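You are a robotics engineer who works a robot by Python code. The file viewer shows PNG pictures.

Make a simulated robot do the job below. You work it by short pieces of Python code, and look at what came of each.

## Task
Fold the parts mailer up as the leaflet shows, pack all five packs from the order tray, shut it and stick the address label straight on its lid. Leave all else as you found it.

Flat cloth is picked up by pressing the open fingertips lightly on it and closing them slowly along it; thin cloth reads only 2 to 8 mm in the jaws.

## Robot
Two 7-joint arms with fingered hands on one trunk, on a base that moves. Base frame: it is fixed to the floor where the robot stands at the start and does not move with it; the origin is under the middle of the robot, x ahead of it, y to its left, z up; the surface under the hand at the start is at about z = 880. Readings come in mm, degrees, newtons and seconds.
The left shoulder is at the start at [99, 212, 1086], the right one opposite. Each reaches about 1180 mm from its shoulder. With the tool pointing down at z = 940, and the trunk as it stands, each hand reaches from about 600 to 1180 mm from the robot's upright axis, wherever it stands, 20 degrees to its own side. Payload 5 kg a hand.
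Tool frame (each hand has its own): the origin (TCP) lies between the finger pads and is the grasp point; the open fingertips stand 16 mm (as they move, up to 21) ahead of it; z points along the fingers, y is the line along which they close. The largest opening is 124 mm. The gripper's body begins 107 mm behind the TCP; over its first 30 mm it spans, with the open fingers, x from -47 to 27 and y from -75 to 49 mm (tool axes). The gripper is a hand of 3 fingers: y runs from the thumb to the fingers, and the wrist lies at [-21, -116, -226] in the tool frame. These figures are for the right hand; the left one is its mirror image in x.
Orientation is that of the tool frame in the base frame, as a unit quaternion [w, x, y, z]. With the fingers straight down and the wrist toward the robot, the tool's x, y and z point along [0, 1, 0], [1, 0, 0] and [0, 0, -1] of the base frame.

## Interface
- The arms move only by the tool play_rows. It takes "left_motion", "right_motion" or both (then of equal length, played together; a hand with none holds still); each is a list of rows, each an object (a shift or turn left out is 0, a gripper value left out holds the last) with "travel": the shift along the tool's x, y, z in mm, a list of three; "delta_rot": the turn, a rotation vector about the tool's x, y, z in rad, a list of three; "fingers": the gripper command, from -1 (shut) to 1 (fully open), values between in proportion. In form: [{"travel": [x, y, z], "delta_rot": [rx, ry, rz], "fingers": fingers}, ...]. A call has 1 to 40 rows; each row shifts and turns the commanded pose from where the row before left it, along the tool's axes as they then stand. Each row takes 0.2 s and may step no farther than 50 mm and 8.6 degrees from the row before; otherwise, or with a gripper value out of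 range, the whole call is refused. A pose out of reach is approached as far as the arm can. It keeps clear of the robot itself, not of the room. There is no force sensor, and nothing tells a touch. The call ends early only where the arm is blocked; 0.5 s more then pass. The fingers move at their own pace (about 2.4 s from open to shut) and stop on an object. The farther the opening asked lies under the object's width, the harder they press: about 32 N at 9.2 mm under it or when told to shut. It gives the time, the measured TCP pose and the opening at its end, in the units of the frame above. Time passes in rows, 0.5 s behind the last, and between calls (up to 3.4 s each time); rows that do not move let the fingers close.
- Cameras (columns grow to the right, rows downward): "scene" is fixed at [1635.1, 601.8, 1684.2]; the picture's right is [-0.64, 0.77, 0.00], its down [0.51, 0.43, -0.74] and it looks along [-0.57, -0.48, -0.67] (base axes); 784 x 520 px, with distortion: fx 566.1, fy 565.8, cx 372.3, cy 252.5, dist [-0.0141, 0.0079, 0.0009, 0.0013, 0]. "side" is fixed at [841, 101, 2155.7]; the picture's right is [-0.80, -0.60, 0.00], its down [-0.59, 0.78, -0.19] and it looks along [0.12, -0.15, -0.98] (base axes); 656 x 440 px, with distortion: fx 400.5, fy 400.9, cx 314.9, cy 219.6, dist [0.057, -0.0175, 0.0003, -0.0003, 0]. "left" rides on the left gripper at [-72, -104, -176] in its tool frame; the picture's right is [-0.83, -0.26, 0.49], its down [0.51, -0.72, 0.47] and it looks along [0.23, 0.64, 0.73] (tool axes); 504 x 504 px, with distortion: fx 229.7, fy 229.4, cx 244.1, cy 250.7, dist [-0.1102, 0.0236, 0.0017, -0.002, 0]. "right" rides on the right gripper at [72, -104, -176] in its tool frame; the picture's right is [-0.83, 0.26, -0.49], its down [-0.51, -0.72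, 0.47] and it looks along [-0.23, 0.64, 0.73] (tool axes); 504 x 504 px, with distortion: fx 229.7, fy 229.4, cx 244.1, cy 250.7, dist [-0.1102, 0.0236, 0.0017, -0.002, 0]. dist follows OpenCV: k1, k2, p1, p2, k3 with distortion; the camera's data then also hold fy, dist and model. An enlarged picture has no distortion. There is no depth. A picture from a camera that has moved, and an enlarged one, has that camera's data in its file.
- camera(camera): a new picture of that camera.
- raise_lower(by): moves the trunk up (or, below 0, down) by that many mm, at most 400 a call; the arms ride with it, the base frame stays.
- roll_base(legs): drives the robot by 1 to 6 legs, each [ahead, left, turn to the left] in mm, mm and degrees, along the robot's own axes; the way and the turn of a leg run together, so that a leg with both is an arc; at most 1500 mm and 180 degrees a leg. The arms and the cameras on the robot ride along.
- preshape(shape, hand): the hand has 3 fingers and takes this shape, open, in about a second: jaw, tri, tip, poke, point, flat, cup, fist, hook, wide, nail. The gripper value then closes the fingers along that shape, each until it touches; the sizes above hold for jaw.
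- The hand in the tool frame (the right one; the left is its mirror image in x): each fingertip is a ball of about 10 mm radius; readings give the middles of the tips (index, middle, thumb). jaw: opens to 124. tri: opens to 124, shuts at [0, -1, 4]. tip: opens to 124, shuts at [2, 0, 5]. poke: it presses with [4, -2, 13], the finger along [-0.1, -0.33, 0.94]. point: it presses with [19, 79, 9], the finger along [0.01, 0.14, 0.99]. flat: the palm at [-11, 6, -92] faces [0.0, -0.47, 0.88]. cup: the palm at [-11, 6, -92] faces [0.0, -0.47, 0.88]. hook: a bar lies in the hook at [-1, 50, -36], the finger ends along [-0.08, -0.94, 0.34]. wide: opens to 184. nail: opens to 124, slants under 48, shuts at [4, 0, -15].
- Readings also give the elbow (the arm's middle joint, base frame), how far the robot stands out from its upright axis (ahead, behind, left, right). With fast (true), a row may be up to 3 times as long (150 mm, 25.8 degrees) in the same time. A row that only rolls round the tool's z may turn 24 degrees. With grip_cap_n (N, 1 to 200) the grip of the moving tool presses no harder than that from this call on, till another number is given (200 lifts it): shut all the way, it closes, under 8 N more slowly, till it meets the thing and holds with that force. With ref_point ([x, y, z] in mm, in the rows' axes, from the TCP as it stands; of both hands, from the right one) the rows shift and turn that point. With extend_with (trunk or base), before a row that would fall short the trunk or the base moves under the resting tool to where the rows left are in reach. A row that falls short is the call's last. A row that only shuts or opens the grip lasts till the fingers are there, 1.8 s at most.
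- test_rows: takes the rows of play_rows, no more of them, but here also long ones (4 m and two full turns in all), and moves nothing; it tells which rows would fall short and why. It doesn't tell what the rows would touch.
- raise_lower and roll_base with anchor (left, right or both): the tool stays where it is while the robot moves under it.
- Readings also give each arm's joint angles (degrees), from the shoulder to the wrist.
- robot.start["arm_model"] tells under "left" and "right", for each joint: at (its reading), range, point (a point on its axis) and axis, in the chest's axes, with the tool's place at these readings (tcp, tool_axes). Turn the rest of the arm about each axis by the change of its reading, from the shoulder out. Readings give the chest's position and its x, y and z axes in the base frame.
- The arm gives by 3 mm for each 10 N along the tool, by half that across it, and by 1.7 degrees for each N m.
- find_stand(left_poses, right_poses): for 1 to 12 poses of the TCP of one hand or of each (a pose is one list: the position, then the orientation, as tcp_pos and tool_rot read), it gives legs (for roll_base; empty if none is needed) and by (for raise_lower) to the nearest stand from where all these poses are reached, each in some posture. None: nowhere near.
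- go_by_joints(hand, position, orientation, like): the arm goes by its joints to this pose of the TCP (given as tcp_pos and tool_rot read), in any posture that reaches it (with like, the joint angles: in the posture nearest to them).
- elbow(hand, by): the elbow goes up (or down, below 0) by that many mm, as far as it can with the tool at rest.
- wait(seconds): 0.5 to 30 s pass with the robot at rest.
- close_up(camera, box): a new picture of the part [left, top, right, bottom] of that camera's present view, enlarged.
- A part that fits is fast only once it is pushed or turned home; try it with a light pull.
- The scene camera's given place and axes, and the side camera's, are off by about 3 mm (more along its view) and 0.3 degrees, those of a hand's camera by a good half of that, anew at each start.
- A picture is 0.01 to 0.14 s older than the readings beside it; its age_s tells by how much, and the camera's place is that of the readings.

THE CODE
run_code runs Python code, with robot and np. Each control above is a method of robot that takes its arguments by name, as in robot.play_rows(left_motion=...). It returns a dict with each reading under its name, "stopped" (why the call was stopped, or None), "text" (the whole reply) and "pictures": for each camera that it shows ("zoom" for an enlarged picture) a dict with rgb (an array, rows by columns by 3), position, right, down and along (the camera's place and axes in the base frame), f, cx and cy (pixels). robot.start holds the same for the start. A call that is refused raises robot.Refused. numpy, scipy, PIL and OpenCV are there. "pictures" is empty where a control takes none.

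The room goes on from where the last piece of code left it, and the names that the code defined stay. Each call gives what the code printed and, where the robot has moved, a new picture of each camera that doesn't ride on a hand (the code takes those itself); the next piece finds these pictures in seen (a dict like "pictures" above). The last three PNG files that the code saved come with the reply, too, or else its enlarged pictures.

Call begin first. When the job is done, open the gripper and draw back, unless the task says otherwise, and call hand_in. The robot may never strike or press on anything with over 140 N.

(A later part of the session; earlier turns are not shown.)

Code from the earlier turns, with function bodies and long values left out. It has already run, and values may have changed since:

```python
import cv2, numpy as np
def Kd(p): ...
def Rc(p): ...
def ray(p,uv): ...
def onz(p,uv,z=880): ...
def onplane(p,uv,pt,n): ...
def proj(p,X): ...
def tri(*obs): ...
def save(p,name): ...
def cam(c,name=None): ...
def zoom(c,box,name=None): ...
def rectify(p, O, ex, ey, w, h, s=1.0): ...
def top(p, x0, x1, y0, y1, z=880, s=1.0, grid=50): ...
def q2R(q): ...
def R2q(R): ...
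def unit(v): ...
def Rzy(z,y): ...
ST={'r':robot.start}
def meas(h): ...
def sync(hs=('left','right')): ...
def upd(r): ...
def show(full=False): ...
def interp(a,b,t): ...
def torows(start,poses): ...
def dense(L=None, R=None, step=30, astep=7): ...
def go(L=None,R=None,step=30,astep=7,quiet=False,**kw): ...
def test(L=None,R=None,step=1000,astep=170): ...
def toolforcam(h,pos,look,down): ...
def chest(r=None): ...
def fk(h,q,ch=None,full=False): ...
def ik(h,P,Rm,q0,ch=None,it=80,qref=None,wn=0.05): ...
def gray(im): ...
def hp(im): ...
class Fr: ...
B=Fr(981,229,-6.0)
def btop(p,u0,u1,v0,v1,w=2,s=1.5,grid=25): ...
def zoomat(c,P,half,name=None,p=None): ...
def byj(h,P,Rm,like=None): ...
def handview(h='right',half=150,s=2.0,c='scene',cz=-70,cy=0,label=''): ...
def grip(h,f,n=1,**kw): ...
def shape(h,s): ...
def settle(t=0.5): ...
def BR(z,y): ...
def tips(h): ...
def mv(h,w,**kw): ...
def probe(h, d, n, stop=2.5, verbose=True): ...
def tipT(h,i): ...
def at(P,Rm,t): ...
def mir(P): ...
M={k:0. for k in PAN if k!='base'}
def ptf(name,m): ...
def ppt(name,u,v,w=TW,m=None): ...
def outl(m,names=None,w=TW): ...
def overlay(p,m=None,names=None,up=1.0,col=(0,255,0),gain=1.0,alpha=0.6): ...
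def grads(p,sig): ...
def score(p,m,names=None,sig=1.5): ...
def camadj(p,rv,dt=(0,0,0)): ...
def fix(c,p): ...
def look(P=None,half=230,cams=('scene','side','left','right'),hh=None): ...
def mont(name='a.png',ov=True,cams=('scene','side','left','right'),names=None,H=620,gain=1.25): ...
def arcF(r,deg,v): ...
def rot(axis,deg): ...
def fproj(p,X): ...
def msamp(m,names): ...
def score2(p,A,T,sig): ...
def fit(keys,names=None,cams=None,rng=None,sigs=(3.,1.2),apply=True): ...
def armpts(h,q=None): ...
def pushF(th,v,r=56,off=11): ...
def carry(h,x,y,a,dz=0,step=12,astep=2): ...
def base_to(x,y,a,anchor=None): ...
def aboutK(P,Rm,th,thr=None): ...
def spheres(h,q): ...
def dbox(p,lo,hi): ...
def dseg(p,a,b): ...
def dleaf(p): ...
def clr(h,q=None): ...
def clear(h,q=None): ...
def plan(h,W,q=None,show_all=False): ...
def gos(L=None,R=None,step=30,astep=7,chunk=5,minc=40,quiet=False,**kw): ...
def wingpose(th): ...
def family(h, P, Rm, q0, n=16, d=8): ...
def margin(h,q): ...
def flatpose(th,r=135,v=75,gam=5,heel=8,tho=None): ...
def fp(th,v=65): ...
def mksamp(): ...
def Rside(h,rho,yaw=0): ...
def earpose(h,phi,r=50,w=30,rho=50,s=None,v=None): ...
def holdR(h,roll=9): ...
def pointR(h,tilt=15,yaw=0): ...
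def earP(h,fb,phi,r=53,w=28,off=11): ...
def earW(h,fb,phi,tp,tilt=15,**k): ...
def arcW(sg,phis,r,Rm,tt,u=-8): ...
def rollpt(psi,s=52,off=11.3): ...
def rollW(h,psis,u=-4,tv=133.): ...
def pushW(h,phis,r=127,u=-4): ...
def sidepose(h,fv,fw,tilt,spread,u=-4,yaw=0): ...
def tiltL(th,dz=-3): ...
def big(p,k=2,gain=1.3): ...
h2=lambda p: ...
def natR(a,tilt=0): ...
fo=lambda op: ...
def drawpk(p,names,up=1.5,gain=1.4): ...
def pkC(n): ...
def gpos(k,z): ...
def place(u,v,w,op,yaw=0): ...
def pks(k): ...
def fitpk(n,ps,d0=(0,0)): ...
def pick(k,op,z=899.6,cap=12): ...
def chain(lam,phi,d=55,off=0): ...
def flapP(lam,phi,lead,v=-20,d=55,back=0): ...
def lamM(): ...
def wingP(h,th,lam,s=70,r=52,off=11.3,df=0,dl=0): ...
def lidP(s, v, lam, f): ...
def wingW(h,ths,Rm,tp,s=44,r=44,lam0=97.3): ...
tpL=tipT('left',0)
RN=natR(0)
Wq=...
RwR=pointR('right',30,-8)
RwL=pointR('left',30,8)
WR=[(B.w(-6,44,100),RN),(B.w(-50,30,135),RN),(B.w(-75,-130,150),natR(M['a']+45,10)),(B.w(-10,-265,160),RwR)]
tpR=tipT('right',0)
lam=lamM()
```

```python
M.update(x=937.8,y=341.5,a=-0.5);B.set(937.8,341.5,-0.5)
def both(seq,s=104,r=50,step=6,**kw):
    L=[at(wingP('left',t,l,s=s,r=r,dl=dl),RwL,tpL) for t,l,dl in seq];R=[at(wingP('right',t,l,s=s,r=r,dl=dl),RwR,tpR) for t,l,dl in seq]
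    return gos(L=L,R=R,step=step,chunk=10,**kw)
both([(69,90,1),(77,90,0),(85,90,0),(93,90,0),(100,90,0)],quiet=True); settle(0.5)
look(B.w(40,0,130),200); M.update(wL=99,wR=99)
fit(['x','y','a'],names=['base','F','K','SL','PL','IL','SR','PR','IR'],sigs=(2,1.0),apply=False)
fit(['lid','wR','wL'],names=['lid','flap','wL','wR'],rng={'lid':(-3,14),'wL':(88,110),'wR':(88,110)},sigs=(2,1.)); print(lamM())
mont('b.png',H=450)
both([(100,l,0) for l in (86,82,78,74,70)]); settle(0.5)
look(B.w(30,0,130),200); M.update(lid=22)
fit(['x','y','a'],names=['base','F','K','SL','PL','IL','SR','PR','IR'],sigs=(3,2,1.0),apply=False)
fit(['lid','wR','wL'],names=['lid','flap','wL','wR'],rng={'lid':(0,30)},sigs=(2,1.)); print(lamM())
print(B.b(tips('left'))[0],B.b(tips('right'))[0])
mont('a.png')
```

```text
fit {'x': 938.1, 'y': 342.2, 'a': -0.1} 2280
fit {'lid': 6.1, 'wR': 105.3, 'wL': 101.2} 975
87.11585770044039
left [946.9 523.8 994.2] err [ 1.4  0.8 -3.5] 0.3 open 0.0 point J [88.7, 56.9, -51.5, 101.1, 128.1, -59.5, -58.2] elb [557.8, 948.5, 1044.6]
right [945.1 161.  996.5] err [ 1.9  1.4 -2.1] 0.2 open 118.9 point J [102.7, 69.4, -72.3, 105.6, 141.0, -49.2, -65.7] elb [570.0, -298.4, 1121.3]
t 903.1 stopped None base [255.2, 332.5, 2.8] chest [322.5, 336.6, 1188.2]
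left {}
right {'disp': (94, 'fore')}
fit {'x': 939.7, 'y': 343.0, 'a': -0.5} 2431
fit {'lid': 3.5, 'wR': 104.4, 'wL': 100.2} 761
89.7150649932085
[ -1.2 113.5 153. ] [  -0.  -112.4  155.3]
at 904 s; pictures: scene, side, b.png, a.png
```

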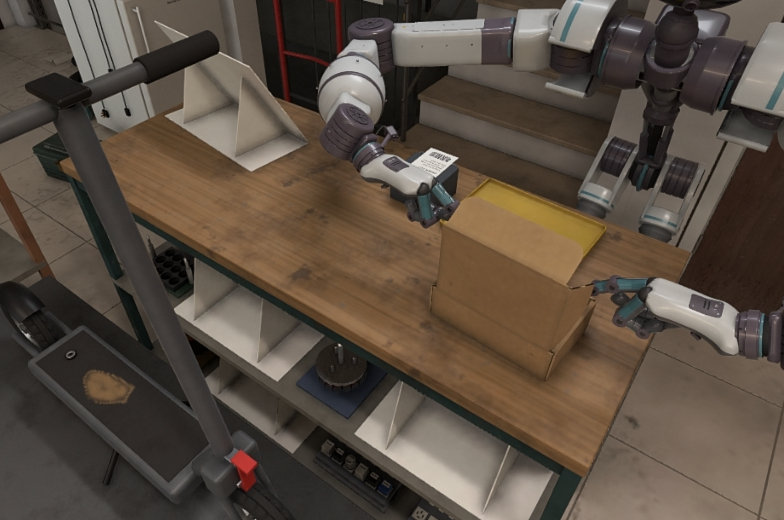

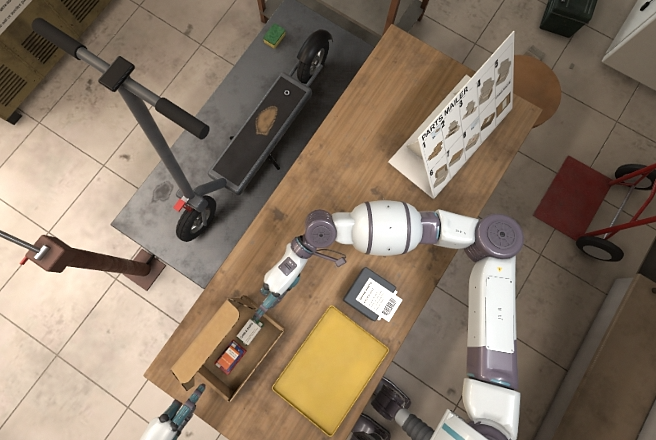

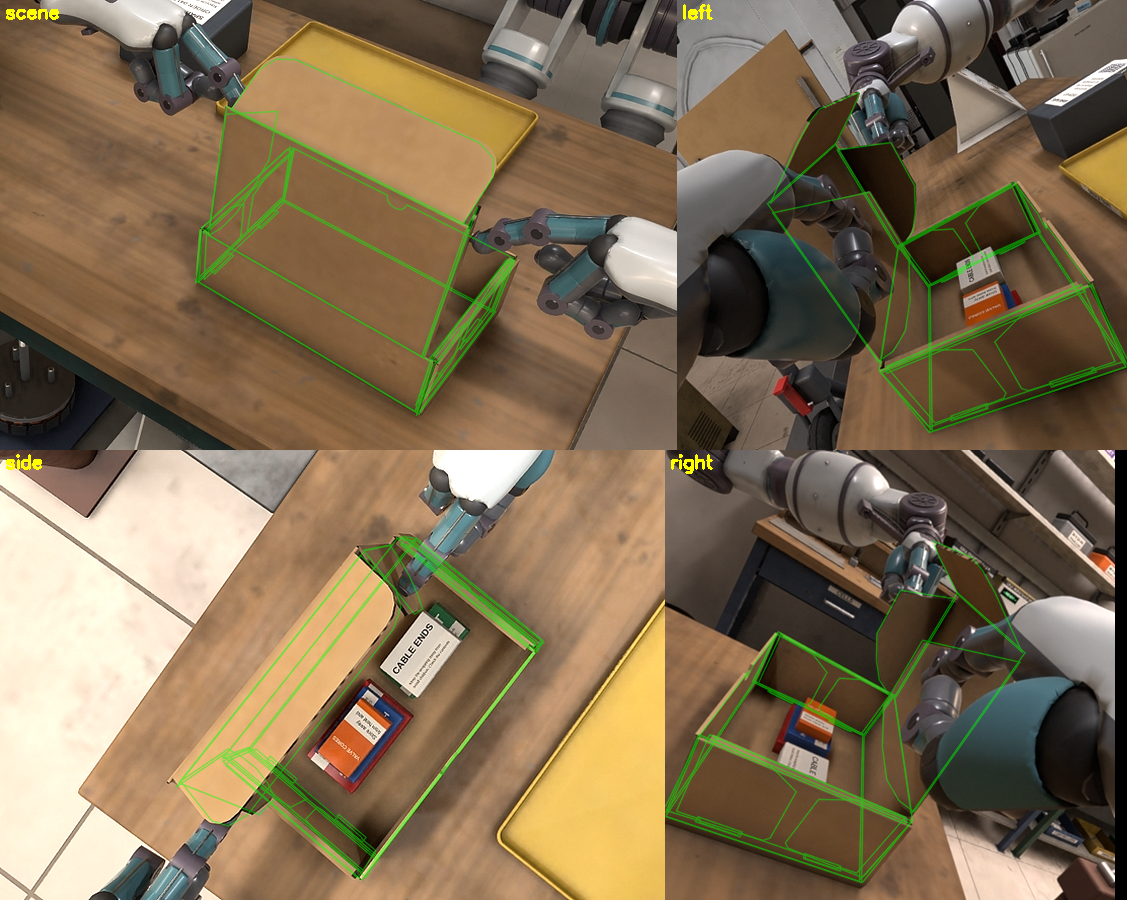

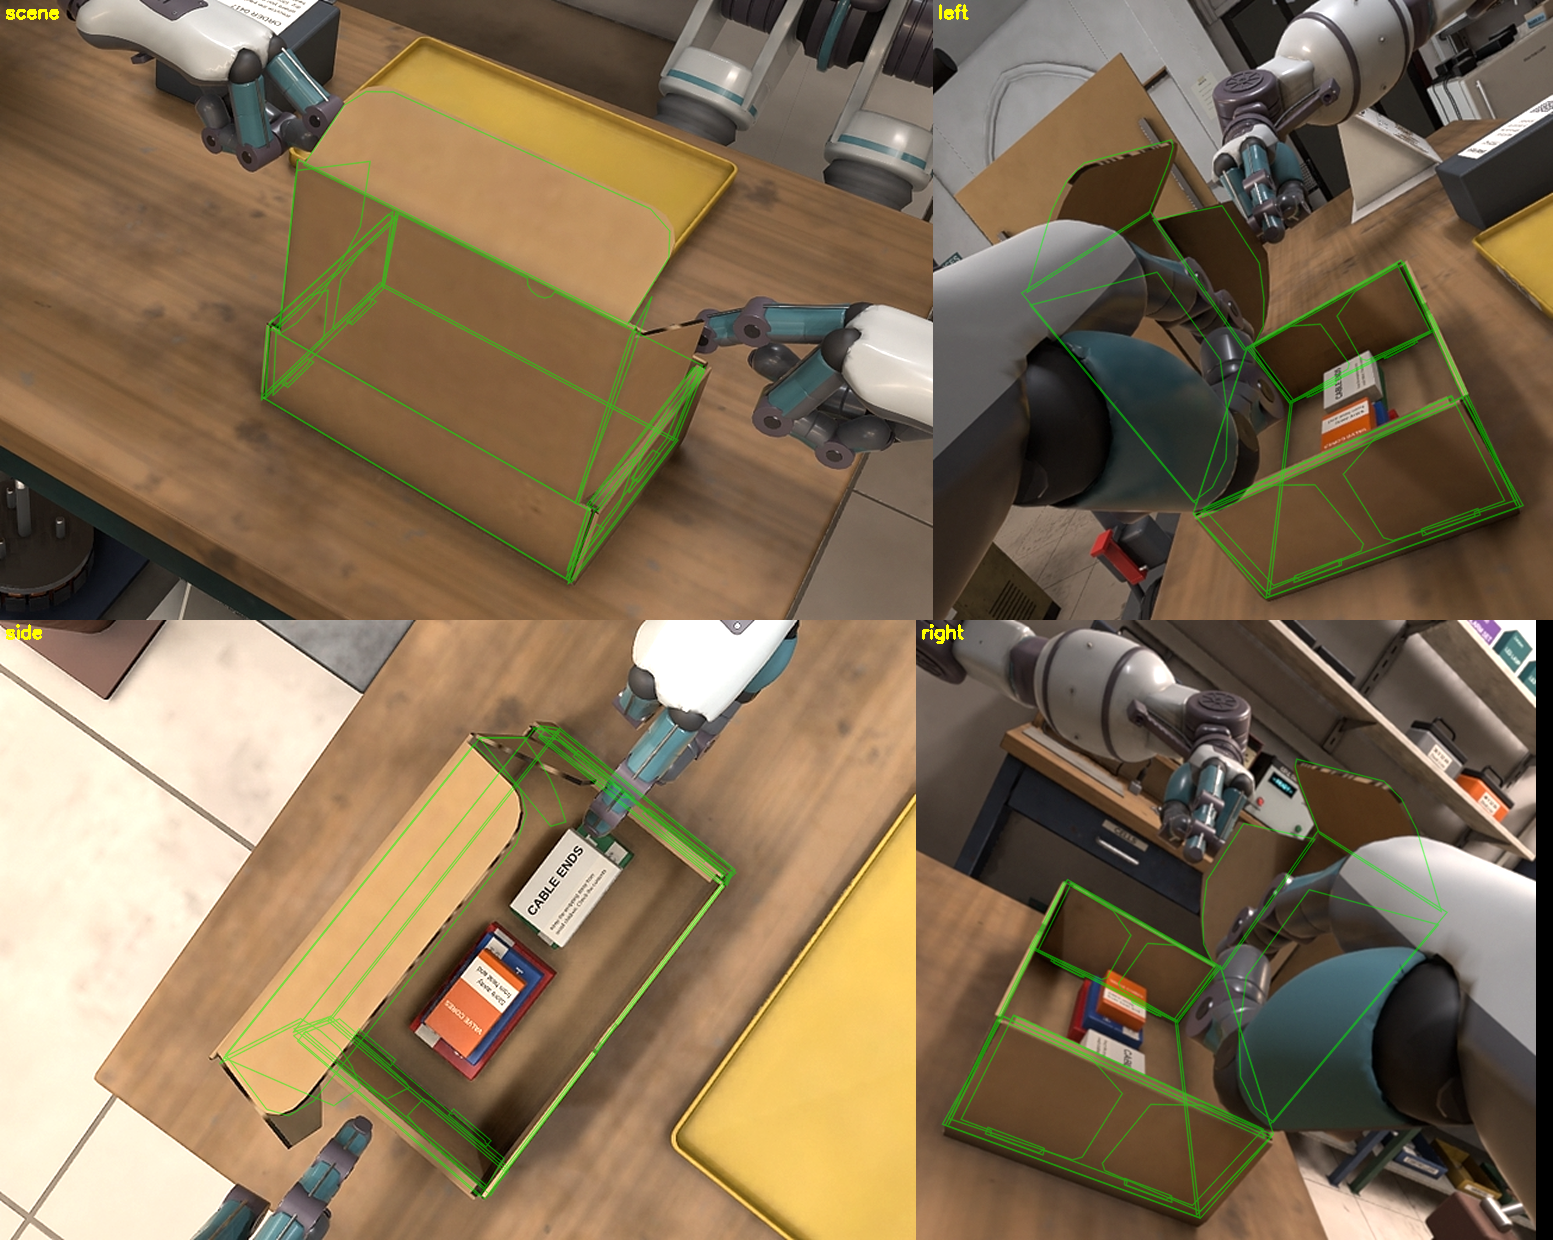

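```python
gos(L=[at(B.w(-15,125,156),RwL,tpL),at(B.w(-25,190,165),RwL,tpL)],R=[at(B.w(-15,-125,156),RwR,tpR),at(B.w(-15,-175,165),RwR,tpR)],step=15,quiet=True)
shape('left','jaw'); grip('left',fo(34)); settle(0.5)
look(B.w(40,0,130),230); M.update(wL=70,wR=70,lid=3)
fit(['x','y','a'],names=['base','F','K','SL','PL','IL','SR','PR','IR'],sigs=(2,1.0))
fit(['lid','wR','wL','flap'],names=['lid','flap','wL','wR'],rng={'wL':(60,80),'wR':(60,80)},sigs=(2,1.)); lam=lamM(); print(lam)
def pinchL(th,lam,op,roll,s=88,r=48,df=0,dl=0):
    # thumb tip centre outside the left wing
    return at(wingP('left',th,lam,s=s,r=r,df=df,dl=dl),holdR('left',roll),[0,-(op+20)/2,3.5])+(fo(op),)
WA=[(B.w(-60,230,170),holdR('left',25)),(B.w(-50,150,165),holdR('left',62)),pinchL(70,lam,34,62,df=60,dl=12),pinchL(70,lam,34,62,dl=12)]
WB=[pinchL(96,l,2.6,float(np.interp(l,[50,90],[86,62]))) for l in (90,80,70,60,50)]
q=plan('left',WA); q=plan('left',WA+WB)
for w in WB: print(B.b(w[0]),w[0]+w[1]@np.array([-72,-104,-176]),w[0]+w[1]@np.array([21,-149,-270]))
mont('a.png',H=450)
```

```text
fit {'x': 938.0, 'y': 342.7, 'a': -0.6} 2461
fit {'lid': 3.3, 'wR': 65.6, 'wL': 73.5, 'flap': 58.6} 1015
89.9314400397146
plan left err 0.0 endq [ 91.8  57.  -56.7 129.1  51.8 -43.6 -40.3] elbow [ 564.7  947.3 1055.4] {}
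plan left err 0.0 endq [ 63.5  56.5 -49.2 137.5   2.1 -30.4 -29.6] elbow [479.3 941.6 949. ] {'table': (29, 'cam'), 'tray': (113, 'wrist')}
[ 28.6 104.9 165.9] [ 779.6  553.3 1065. ] [ 740.7  598.7 1191.2]
[ 13.9 104.9 155.8] [ 763.9  553.4 1035. ] [ 712.1  599.  1156.4]
[  1.2 104.9 143.2] [ 752.3  553.5 1002.5] [ 688.1  599.2 1117.8]
[ -9.2 104.9 128.7] [745.1 553.6 968.3] [ 669.2  599.4 1076.2]
[-16.9 104.9 112.5] [742.7 553.6 933. ] [ 655.9  599.6 1032.3]
at 911 s; pictures: scene, side, a.png
```

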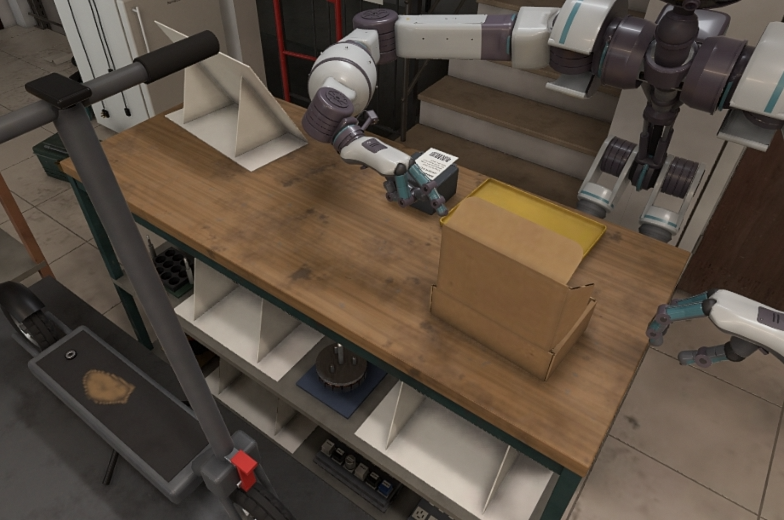

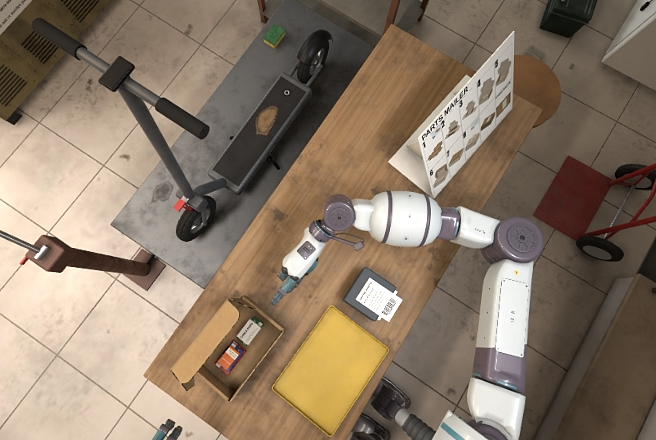

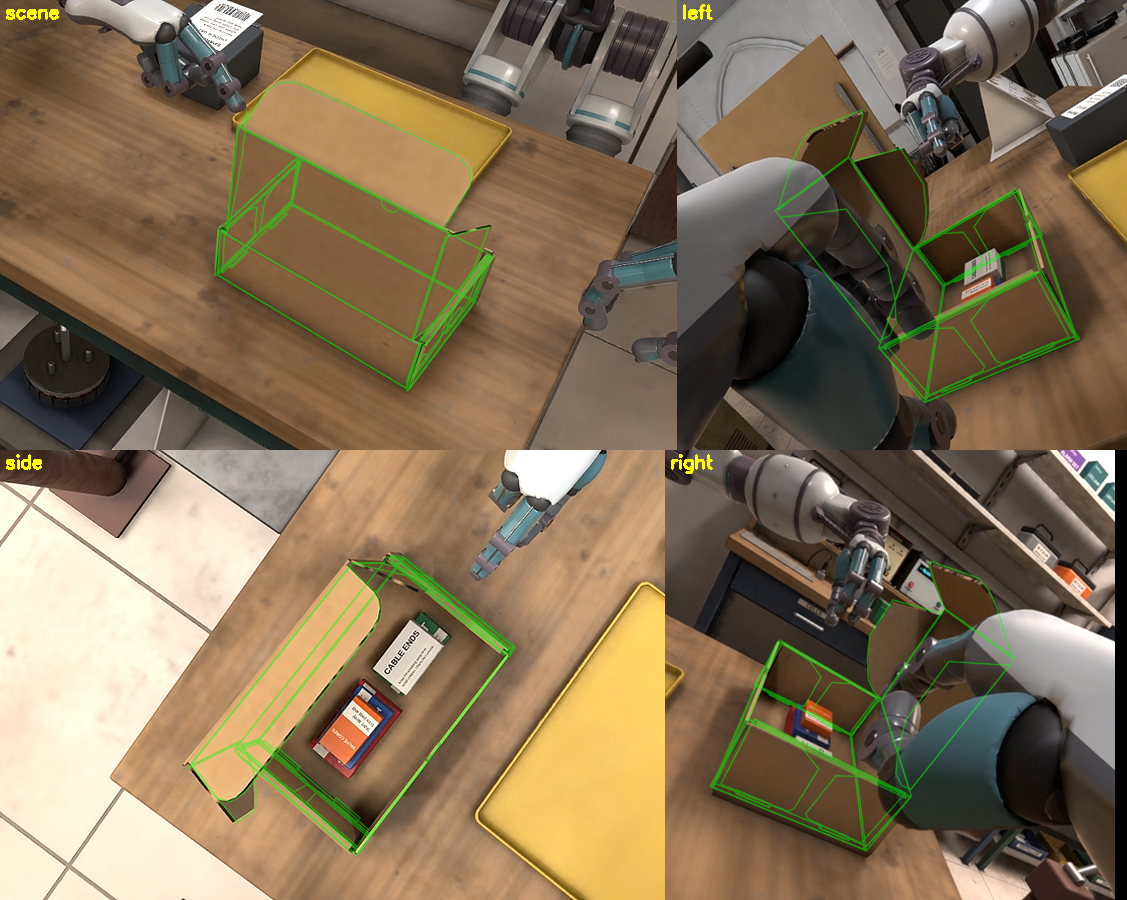

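```python
M.update(wL=70,wR=69)
gos(L=WA[:3],step=25,astep=7,quiet=True)
gos(L=WA[3:],R=[at(wingP('right',69,lam,s=96,r=44,dl=14),RwR,tpR)],step=12)
look(B.w(40,40,150),180)
fit(['x','y','a'],sigs=(2,1.0),apply=False)
print(B.b(tips('left')),B.b(tips('right'))[0])
mont('a.png')
```

```text
left [ 977.   465.2 1042.7] err [ 1.6  0.9 -3.2] 0.1 open 34.3 jaw J [91.4, 57.1, -56.6, 128.9, 51.9, -43.2, -40.6] elb [563.6, 949.0, 1053.9]
right [ 989.2  123.8 1011.9] err [-0.2  1.4 -2.4] 0.1 open 118.9 point J [103.2, 66.9, -69.9, 96.5, 142.3, -56.3, -67.8] elb [583.6, -283.3, 1122.4]
t 918.1 stopped None base [255.2, 332.5, 2.8] chest [321.5, 337.5, 1189.4]
left {}
right {'disp': (115, 'fore'), 'leaf': (134, 'fore')}
fit {'x': 938.0, 'y': 343.0, 'a': -0.7} 3326
[[ 37.9  97.2 152. ]
 [ 49.   96.3 175. ]
 [ 40.2 150.9 160.7]] [  44.1 -150.1  171.2]
at 918 s; pictures: scene, side, a.png
```

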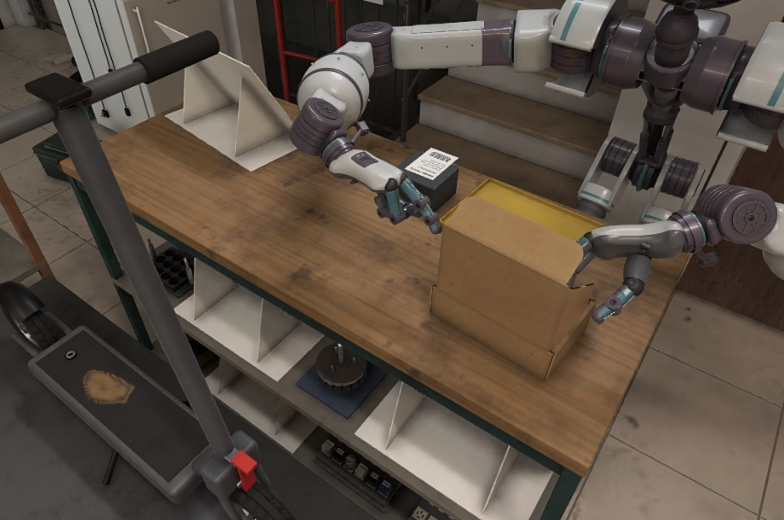

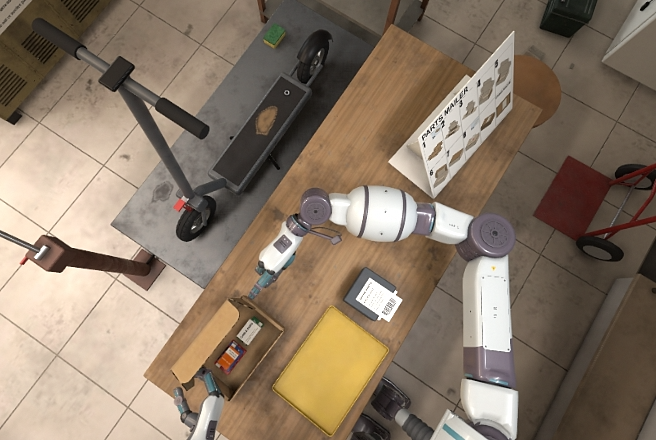

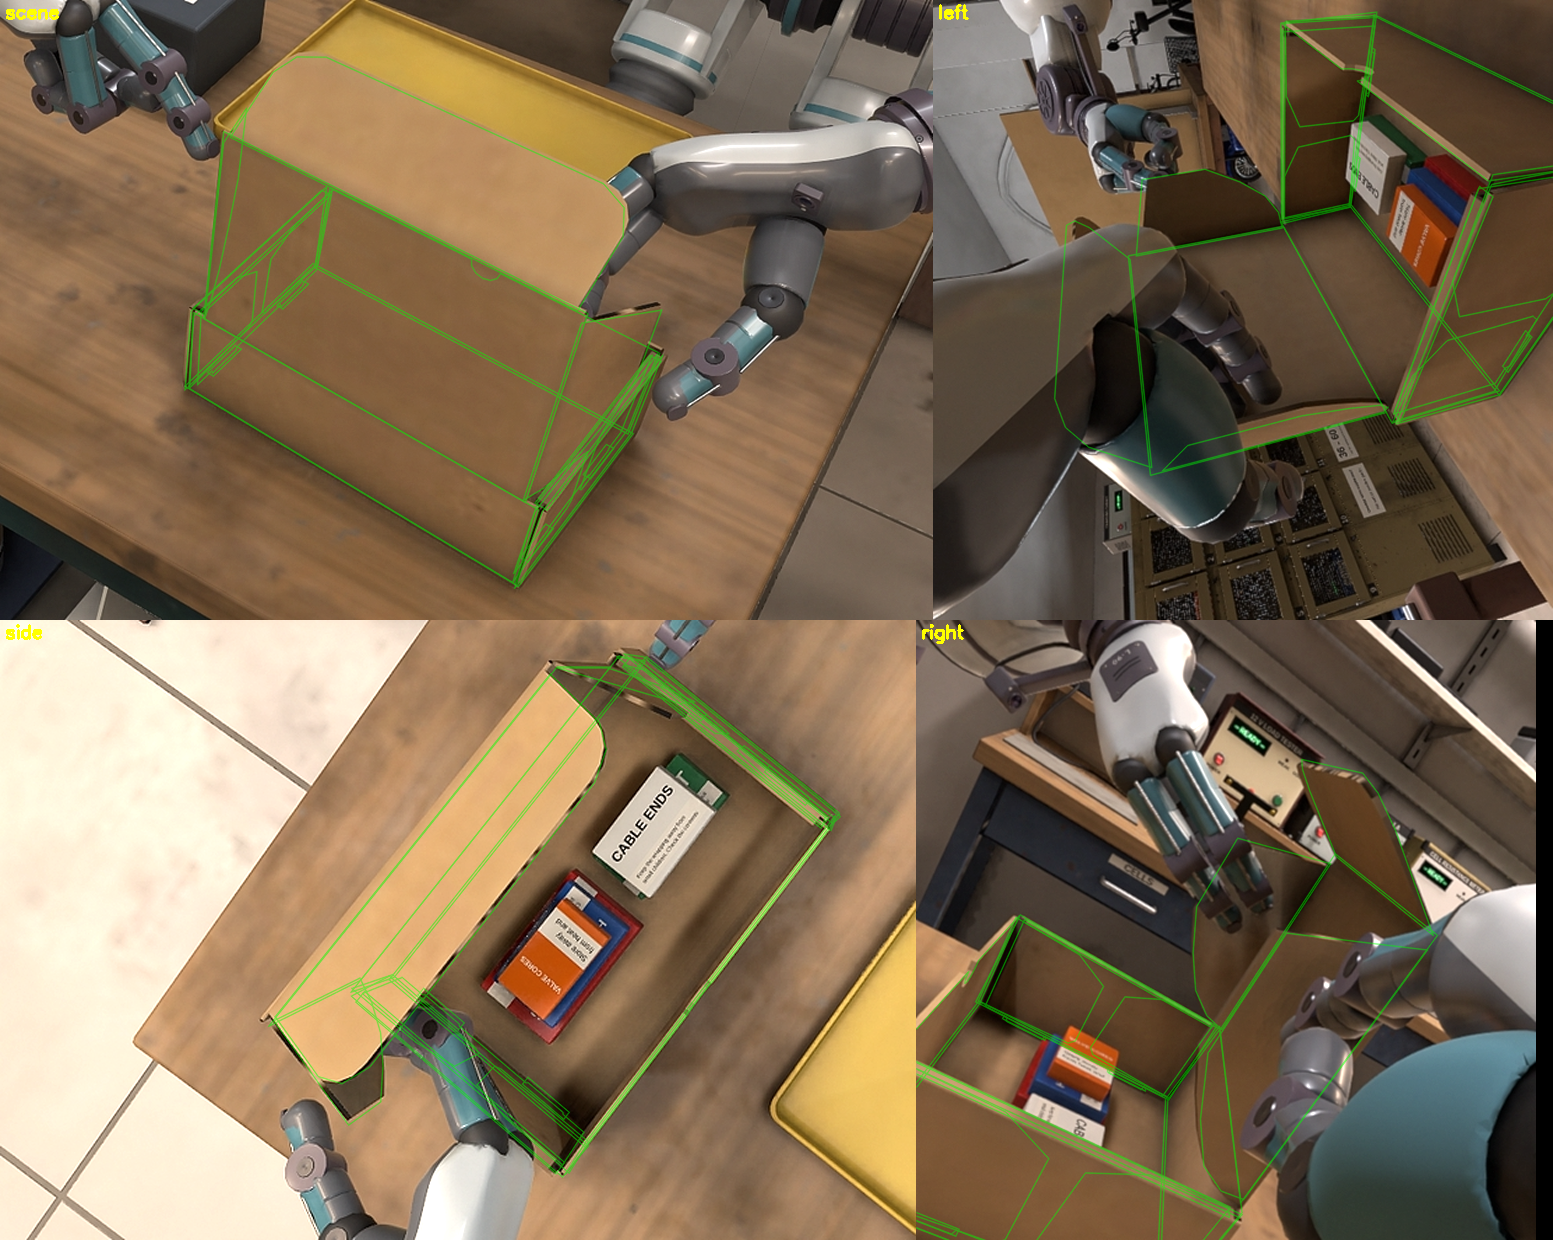

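```python
def rfin(t,l,dl=0): return at(wingP('right',t,l,s=96,r=44,dl=dl),RwR,tpR)
seq=[(70,34,4),(72,26,0),(80,20,0),(88,14,0),(96,8,0)]
gos(L=[pinchL(t,lam,op,62,dl=dl) for t,op,dl in seq],R=[rfin(t,lam,dl) for t,op,dl in seq],step=4,chunk=10,quiet=True)
w=pinchL(96,lam,2.6,62); go(L=[(w[0],w[1],-1)],quiet=True,grip_cap_n=200); grip('left',-1); settle(0.5)
print(ST['r']['left_opening'],B.b(tips('left')))
look(B.w(40,0,130),200); M.update(wL=97,wR=97)
fit(['x','y','a'],names=['base','F','K','SL','PL','IL','SR','PR','IR'],sigs=(3,2,1.0),apply=False)
fit(['lid','wR','wL'],names=['lid','flap','wL','wR'],rng={'lid':(-3,14),'wL':(85,110),'wR':(85,110)},sigs=(2,1.)); print(lamM())
mont('b.png',H=450)
```

```text
6.0 [[ 30.5  95.2 155.2]
 [ 40.2  95.9 176.4]
 [ 31.7 113.6 163.1]]
fit {'x': 939.3, 'y': 341.7, 'a': -0.2} 2168
fit {'lid': 4.2, 'wR': 97.7, 'wL': 93.8} 977
89.03803621874208
at 923 s; pictures: scene, side, b.png
```

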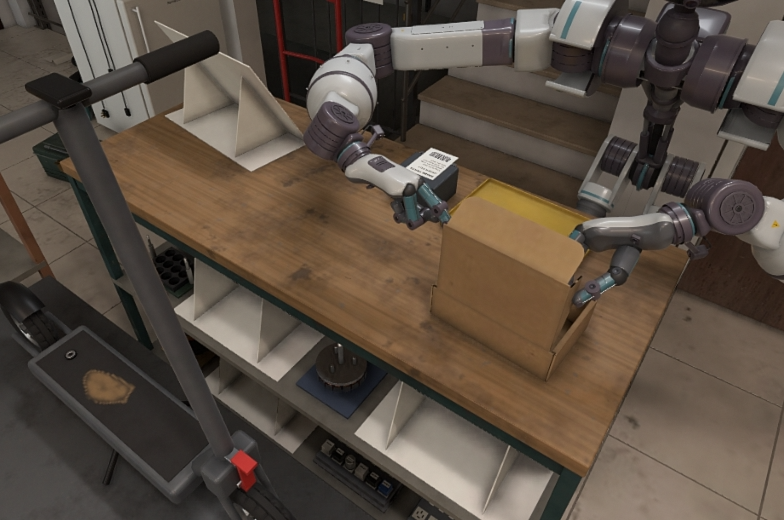

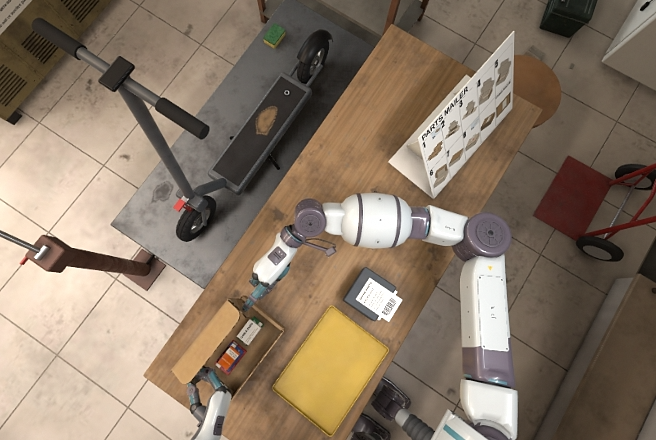

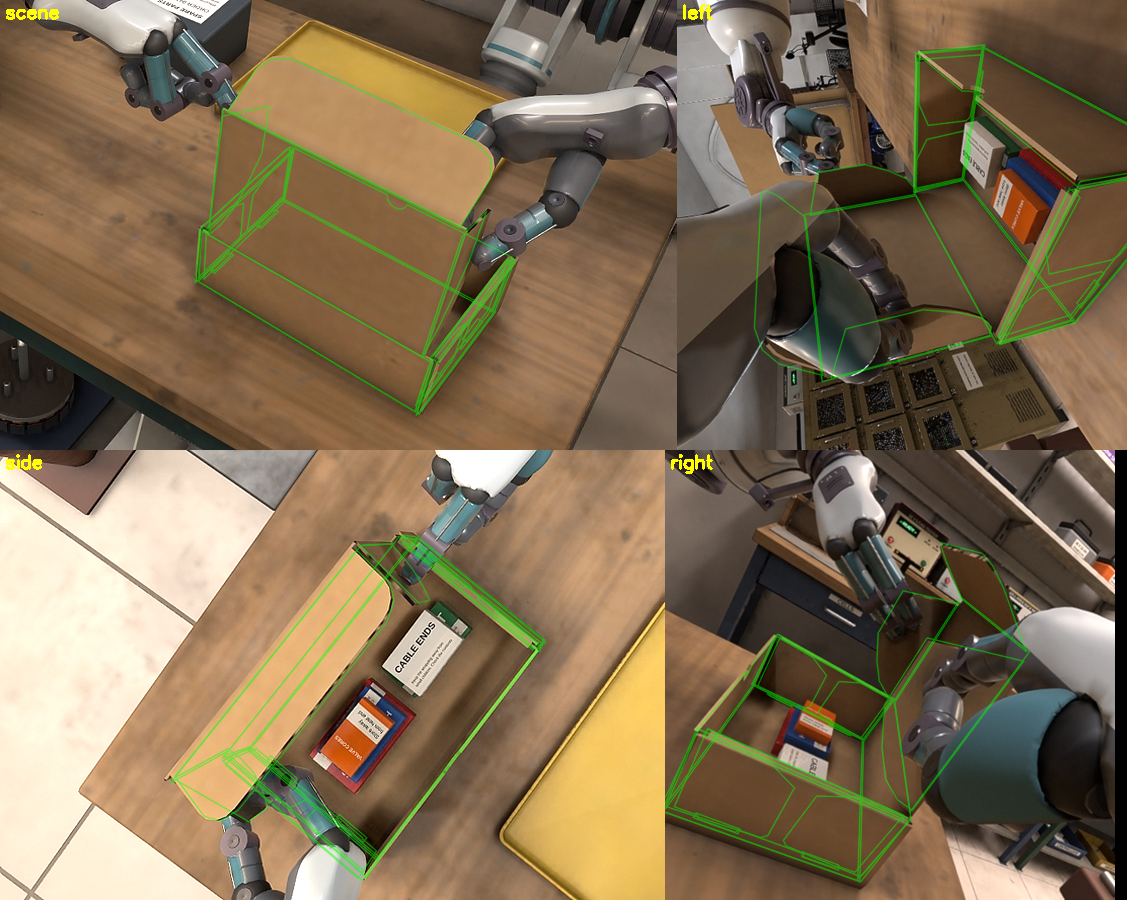

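```python
def drawlid(ls,**kw):
    L=[pinchL(97,l,2.6,float(np.interp(l,[50,90],[81,62])))[:2] for l in ls]; R=[rfin(96,min(l+2.5,lam)) for l in ls]
    return gos(L=L,R=R,step=5,astep=3,chunk=10,**kw)
drawlid([86,82,78,74,70]); settle(0.5)
look(B.w(30,0,130),200); M.update(lid=21)
fit(['x','y','a'],names=['base','F','K','SL','PL','IL','SR','PR','IR'],sigs=(3,2,1.0),apply=False)
fit(['lid','wR','wL'],names=['lid','flap','wL','wR'],rng={'lid':(0,30)},sigs=(2,1.)); print(lamM())
print(B.b(tips('left')),B.b(tips('right'))[0])
mont('a.png')
```

```text
left [ 941.3  448.6 1025.8] err [1.1 1.9 2.5] 0.3 open 6.0 jaw J [80.4, 57.2, -54.2, 135.8, 30.6, -39.9, -34.2] elb [533.9, 949.6, 1010.0]
right [957.  157.5 994.9] err [ 1.9  1.  -1.5] 0.1 open 119.0 point J [100.6, 68.2, -70.2, 103.6, 140.3, -50.4, -65.9] elb [573.0, -290.8, 1116.3]
t 925.8 stopped None base [255.2, 332.5, 2.8] chest [321.5, 336.8, 1191.8]
left {'table': (107, 'cam')}
right {'disp': (92, 'fore')}
fit {'x': 939.4, 'y': 342.6, 'a': 0.3} 2152
fit {'lid': 20.9, 'wR': 102.9, 'wL': 100.4} 919
72.29887051224591
[[  3.9  96.2 141.6]
 [  9.8  96.8 158.7]
 [  4.1 114.1 148.1]] [  11.6 -116.5  153. ]
at 926 s; pictures: scene, side, a.png
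```

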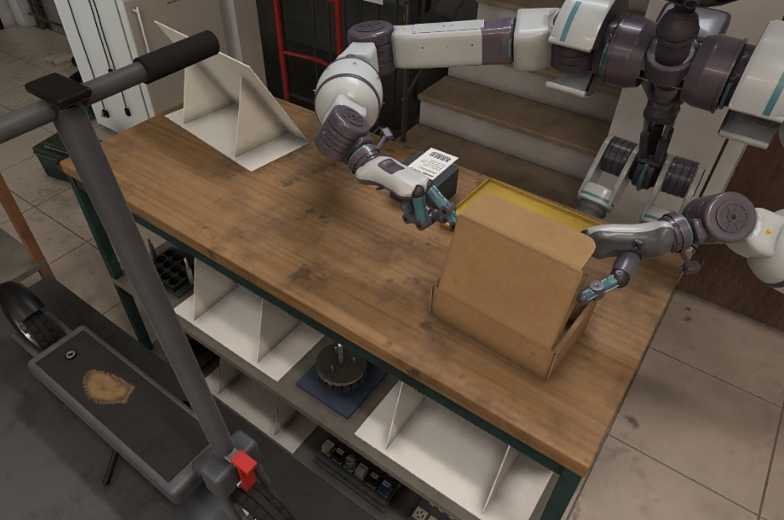

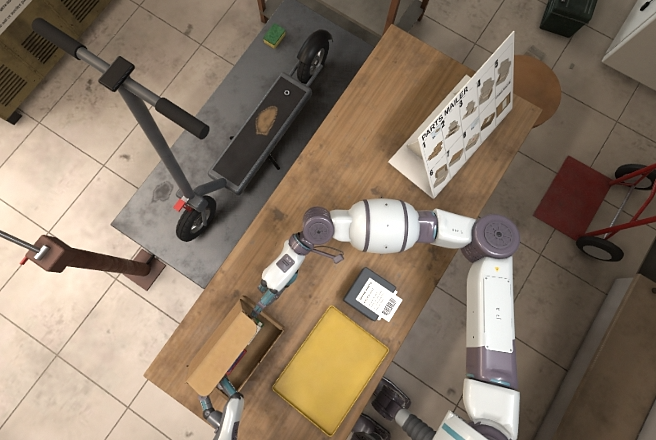

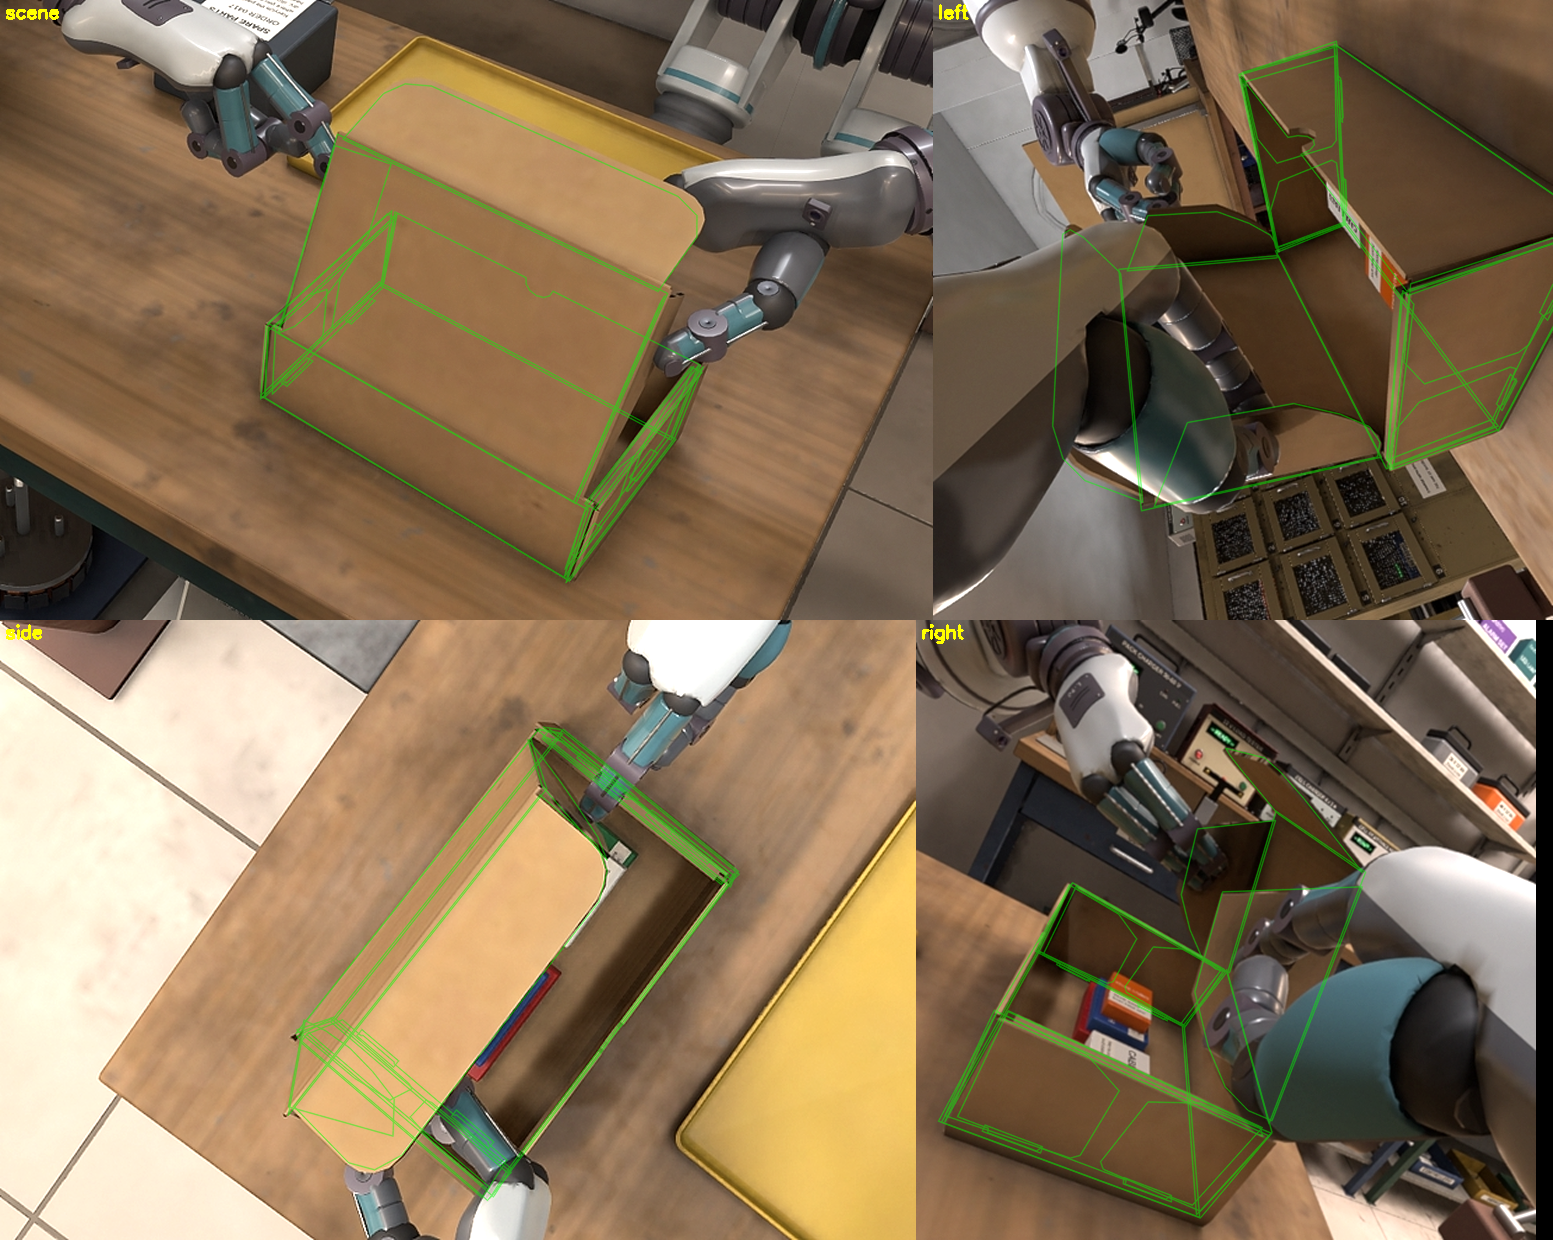

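```python
drawlid([66,62,58,54,50,47]); settle(0.5)
look(B.w(10,0,120),200); M.update(lid=44)
fit(['x','y','a'],names=['base','F','K','SL','PL','IL','SR','PR','IR'],sigs=(3,2,1.0),apply=False)
fit(['lid','wR','wL'],names=['lid','flap','wL','wR'],rng={'lid':(25,55)},sigs=(2,1.)); print(lamM())
print(B.b(tips('left')),B.b(tips('right'))[0])
mont('a.png')
```

```text
left [920.8 446.6 989.6] err [ 0.4 -0.3  1.8] 0.6 open 5.8 jaw J [66.2, 56.7, -49.8, 137.9, 9.9, -33.2, -31.6] elb [489.9, 943.7, 958.5]
right [930.  159.  961.7] err [-0.4  2.3 -0.5] 0.2 open 0.2 point J [98.9, 70.6, -72.6, 107.0, 141.6, -47.2, -69.3] elb [557.7, -301.6, 1114.1]
t 929.7 stopped None base [255.2, 332.5, 2.8] chest [321.6, 336.6, 1186.8]
left {'table': (39, 'cam'), 'tray': (117, 'wrist')}
right {'table': (128, 'wrist'), 'disp': (70, 'fore')}
fit {'x': 934.6, 'y': 342.1, 'a': -0.3} 1714
fit {'lid': 45.5, 'wR': 100.9, 'wL': 99.3} 946
47.67251623409291
[[-15.6  97.9  98.7]
 [-14.   96.5 126.2]
 [-16.9 114.9 108.8]] [ -15.6 -114.3  121.1]
at 930 s; pictures: scene, side, a.png
```

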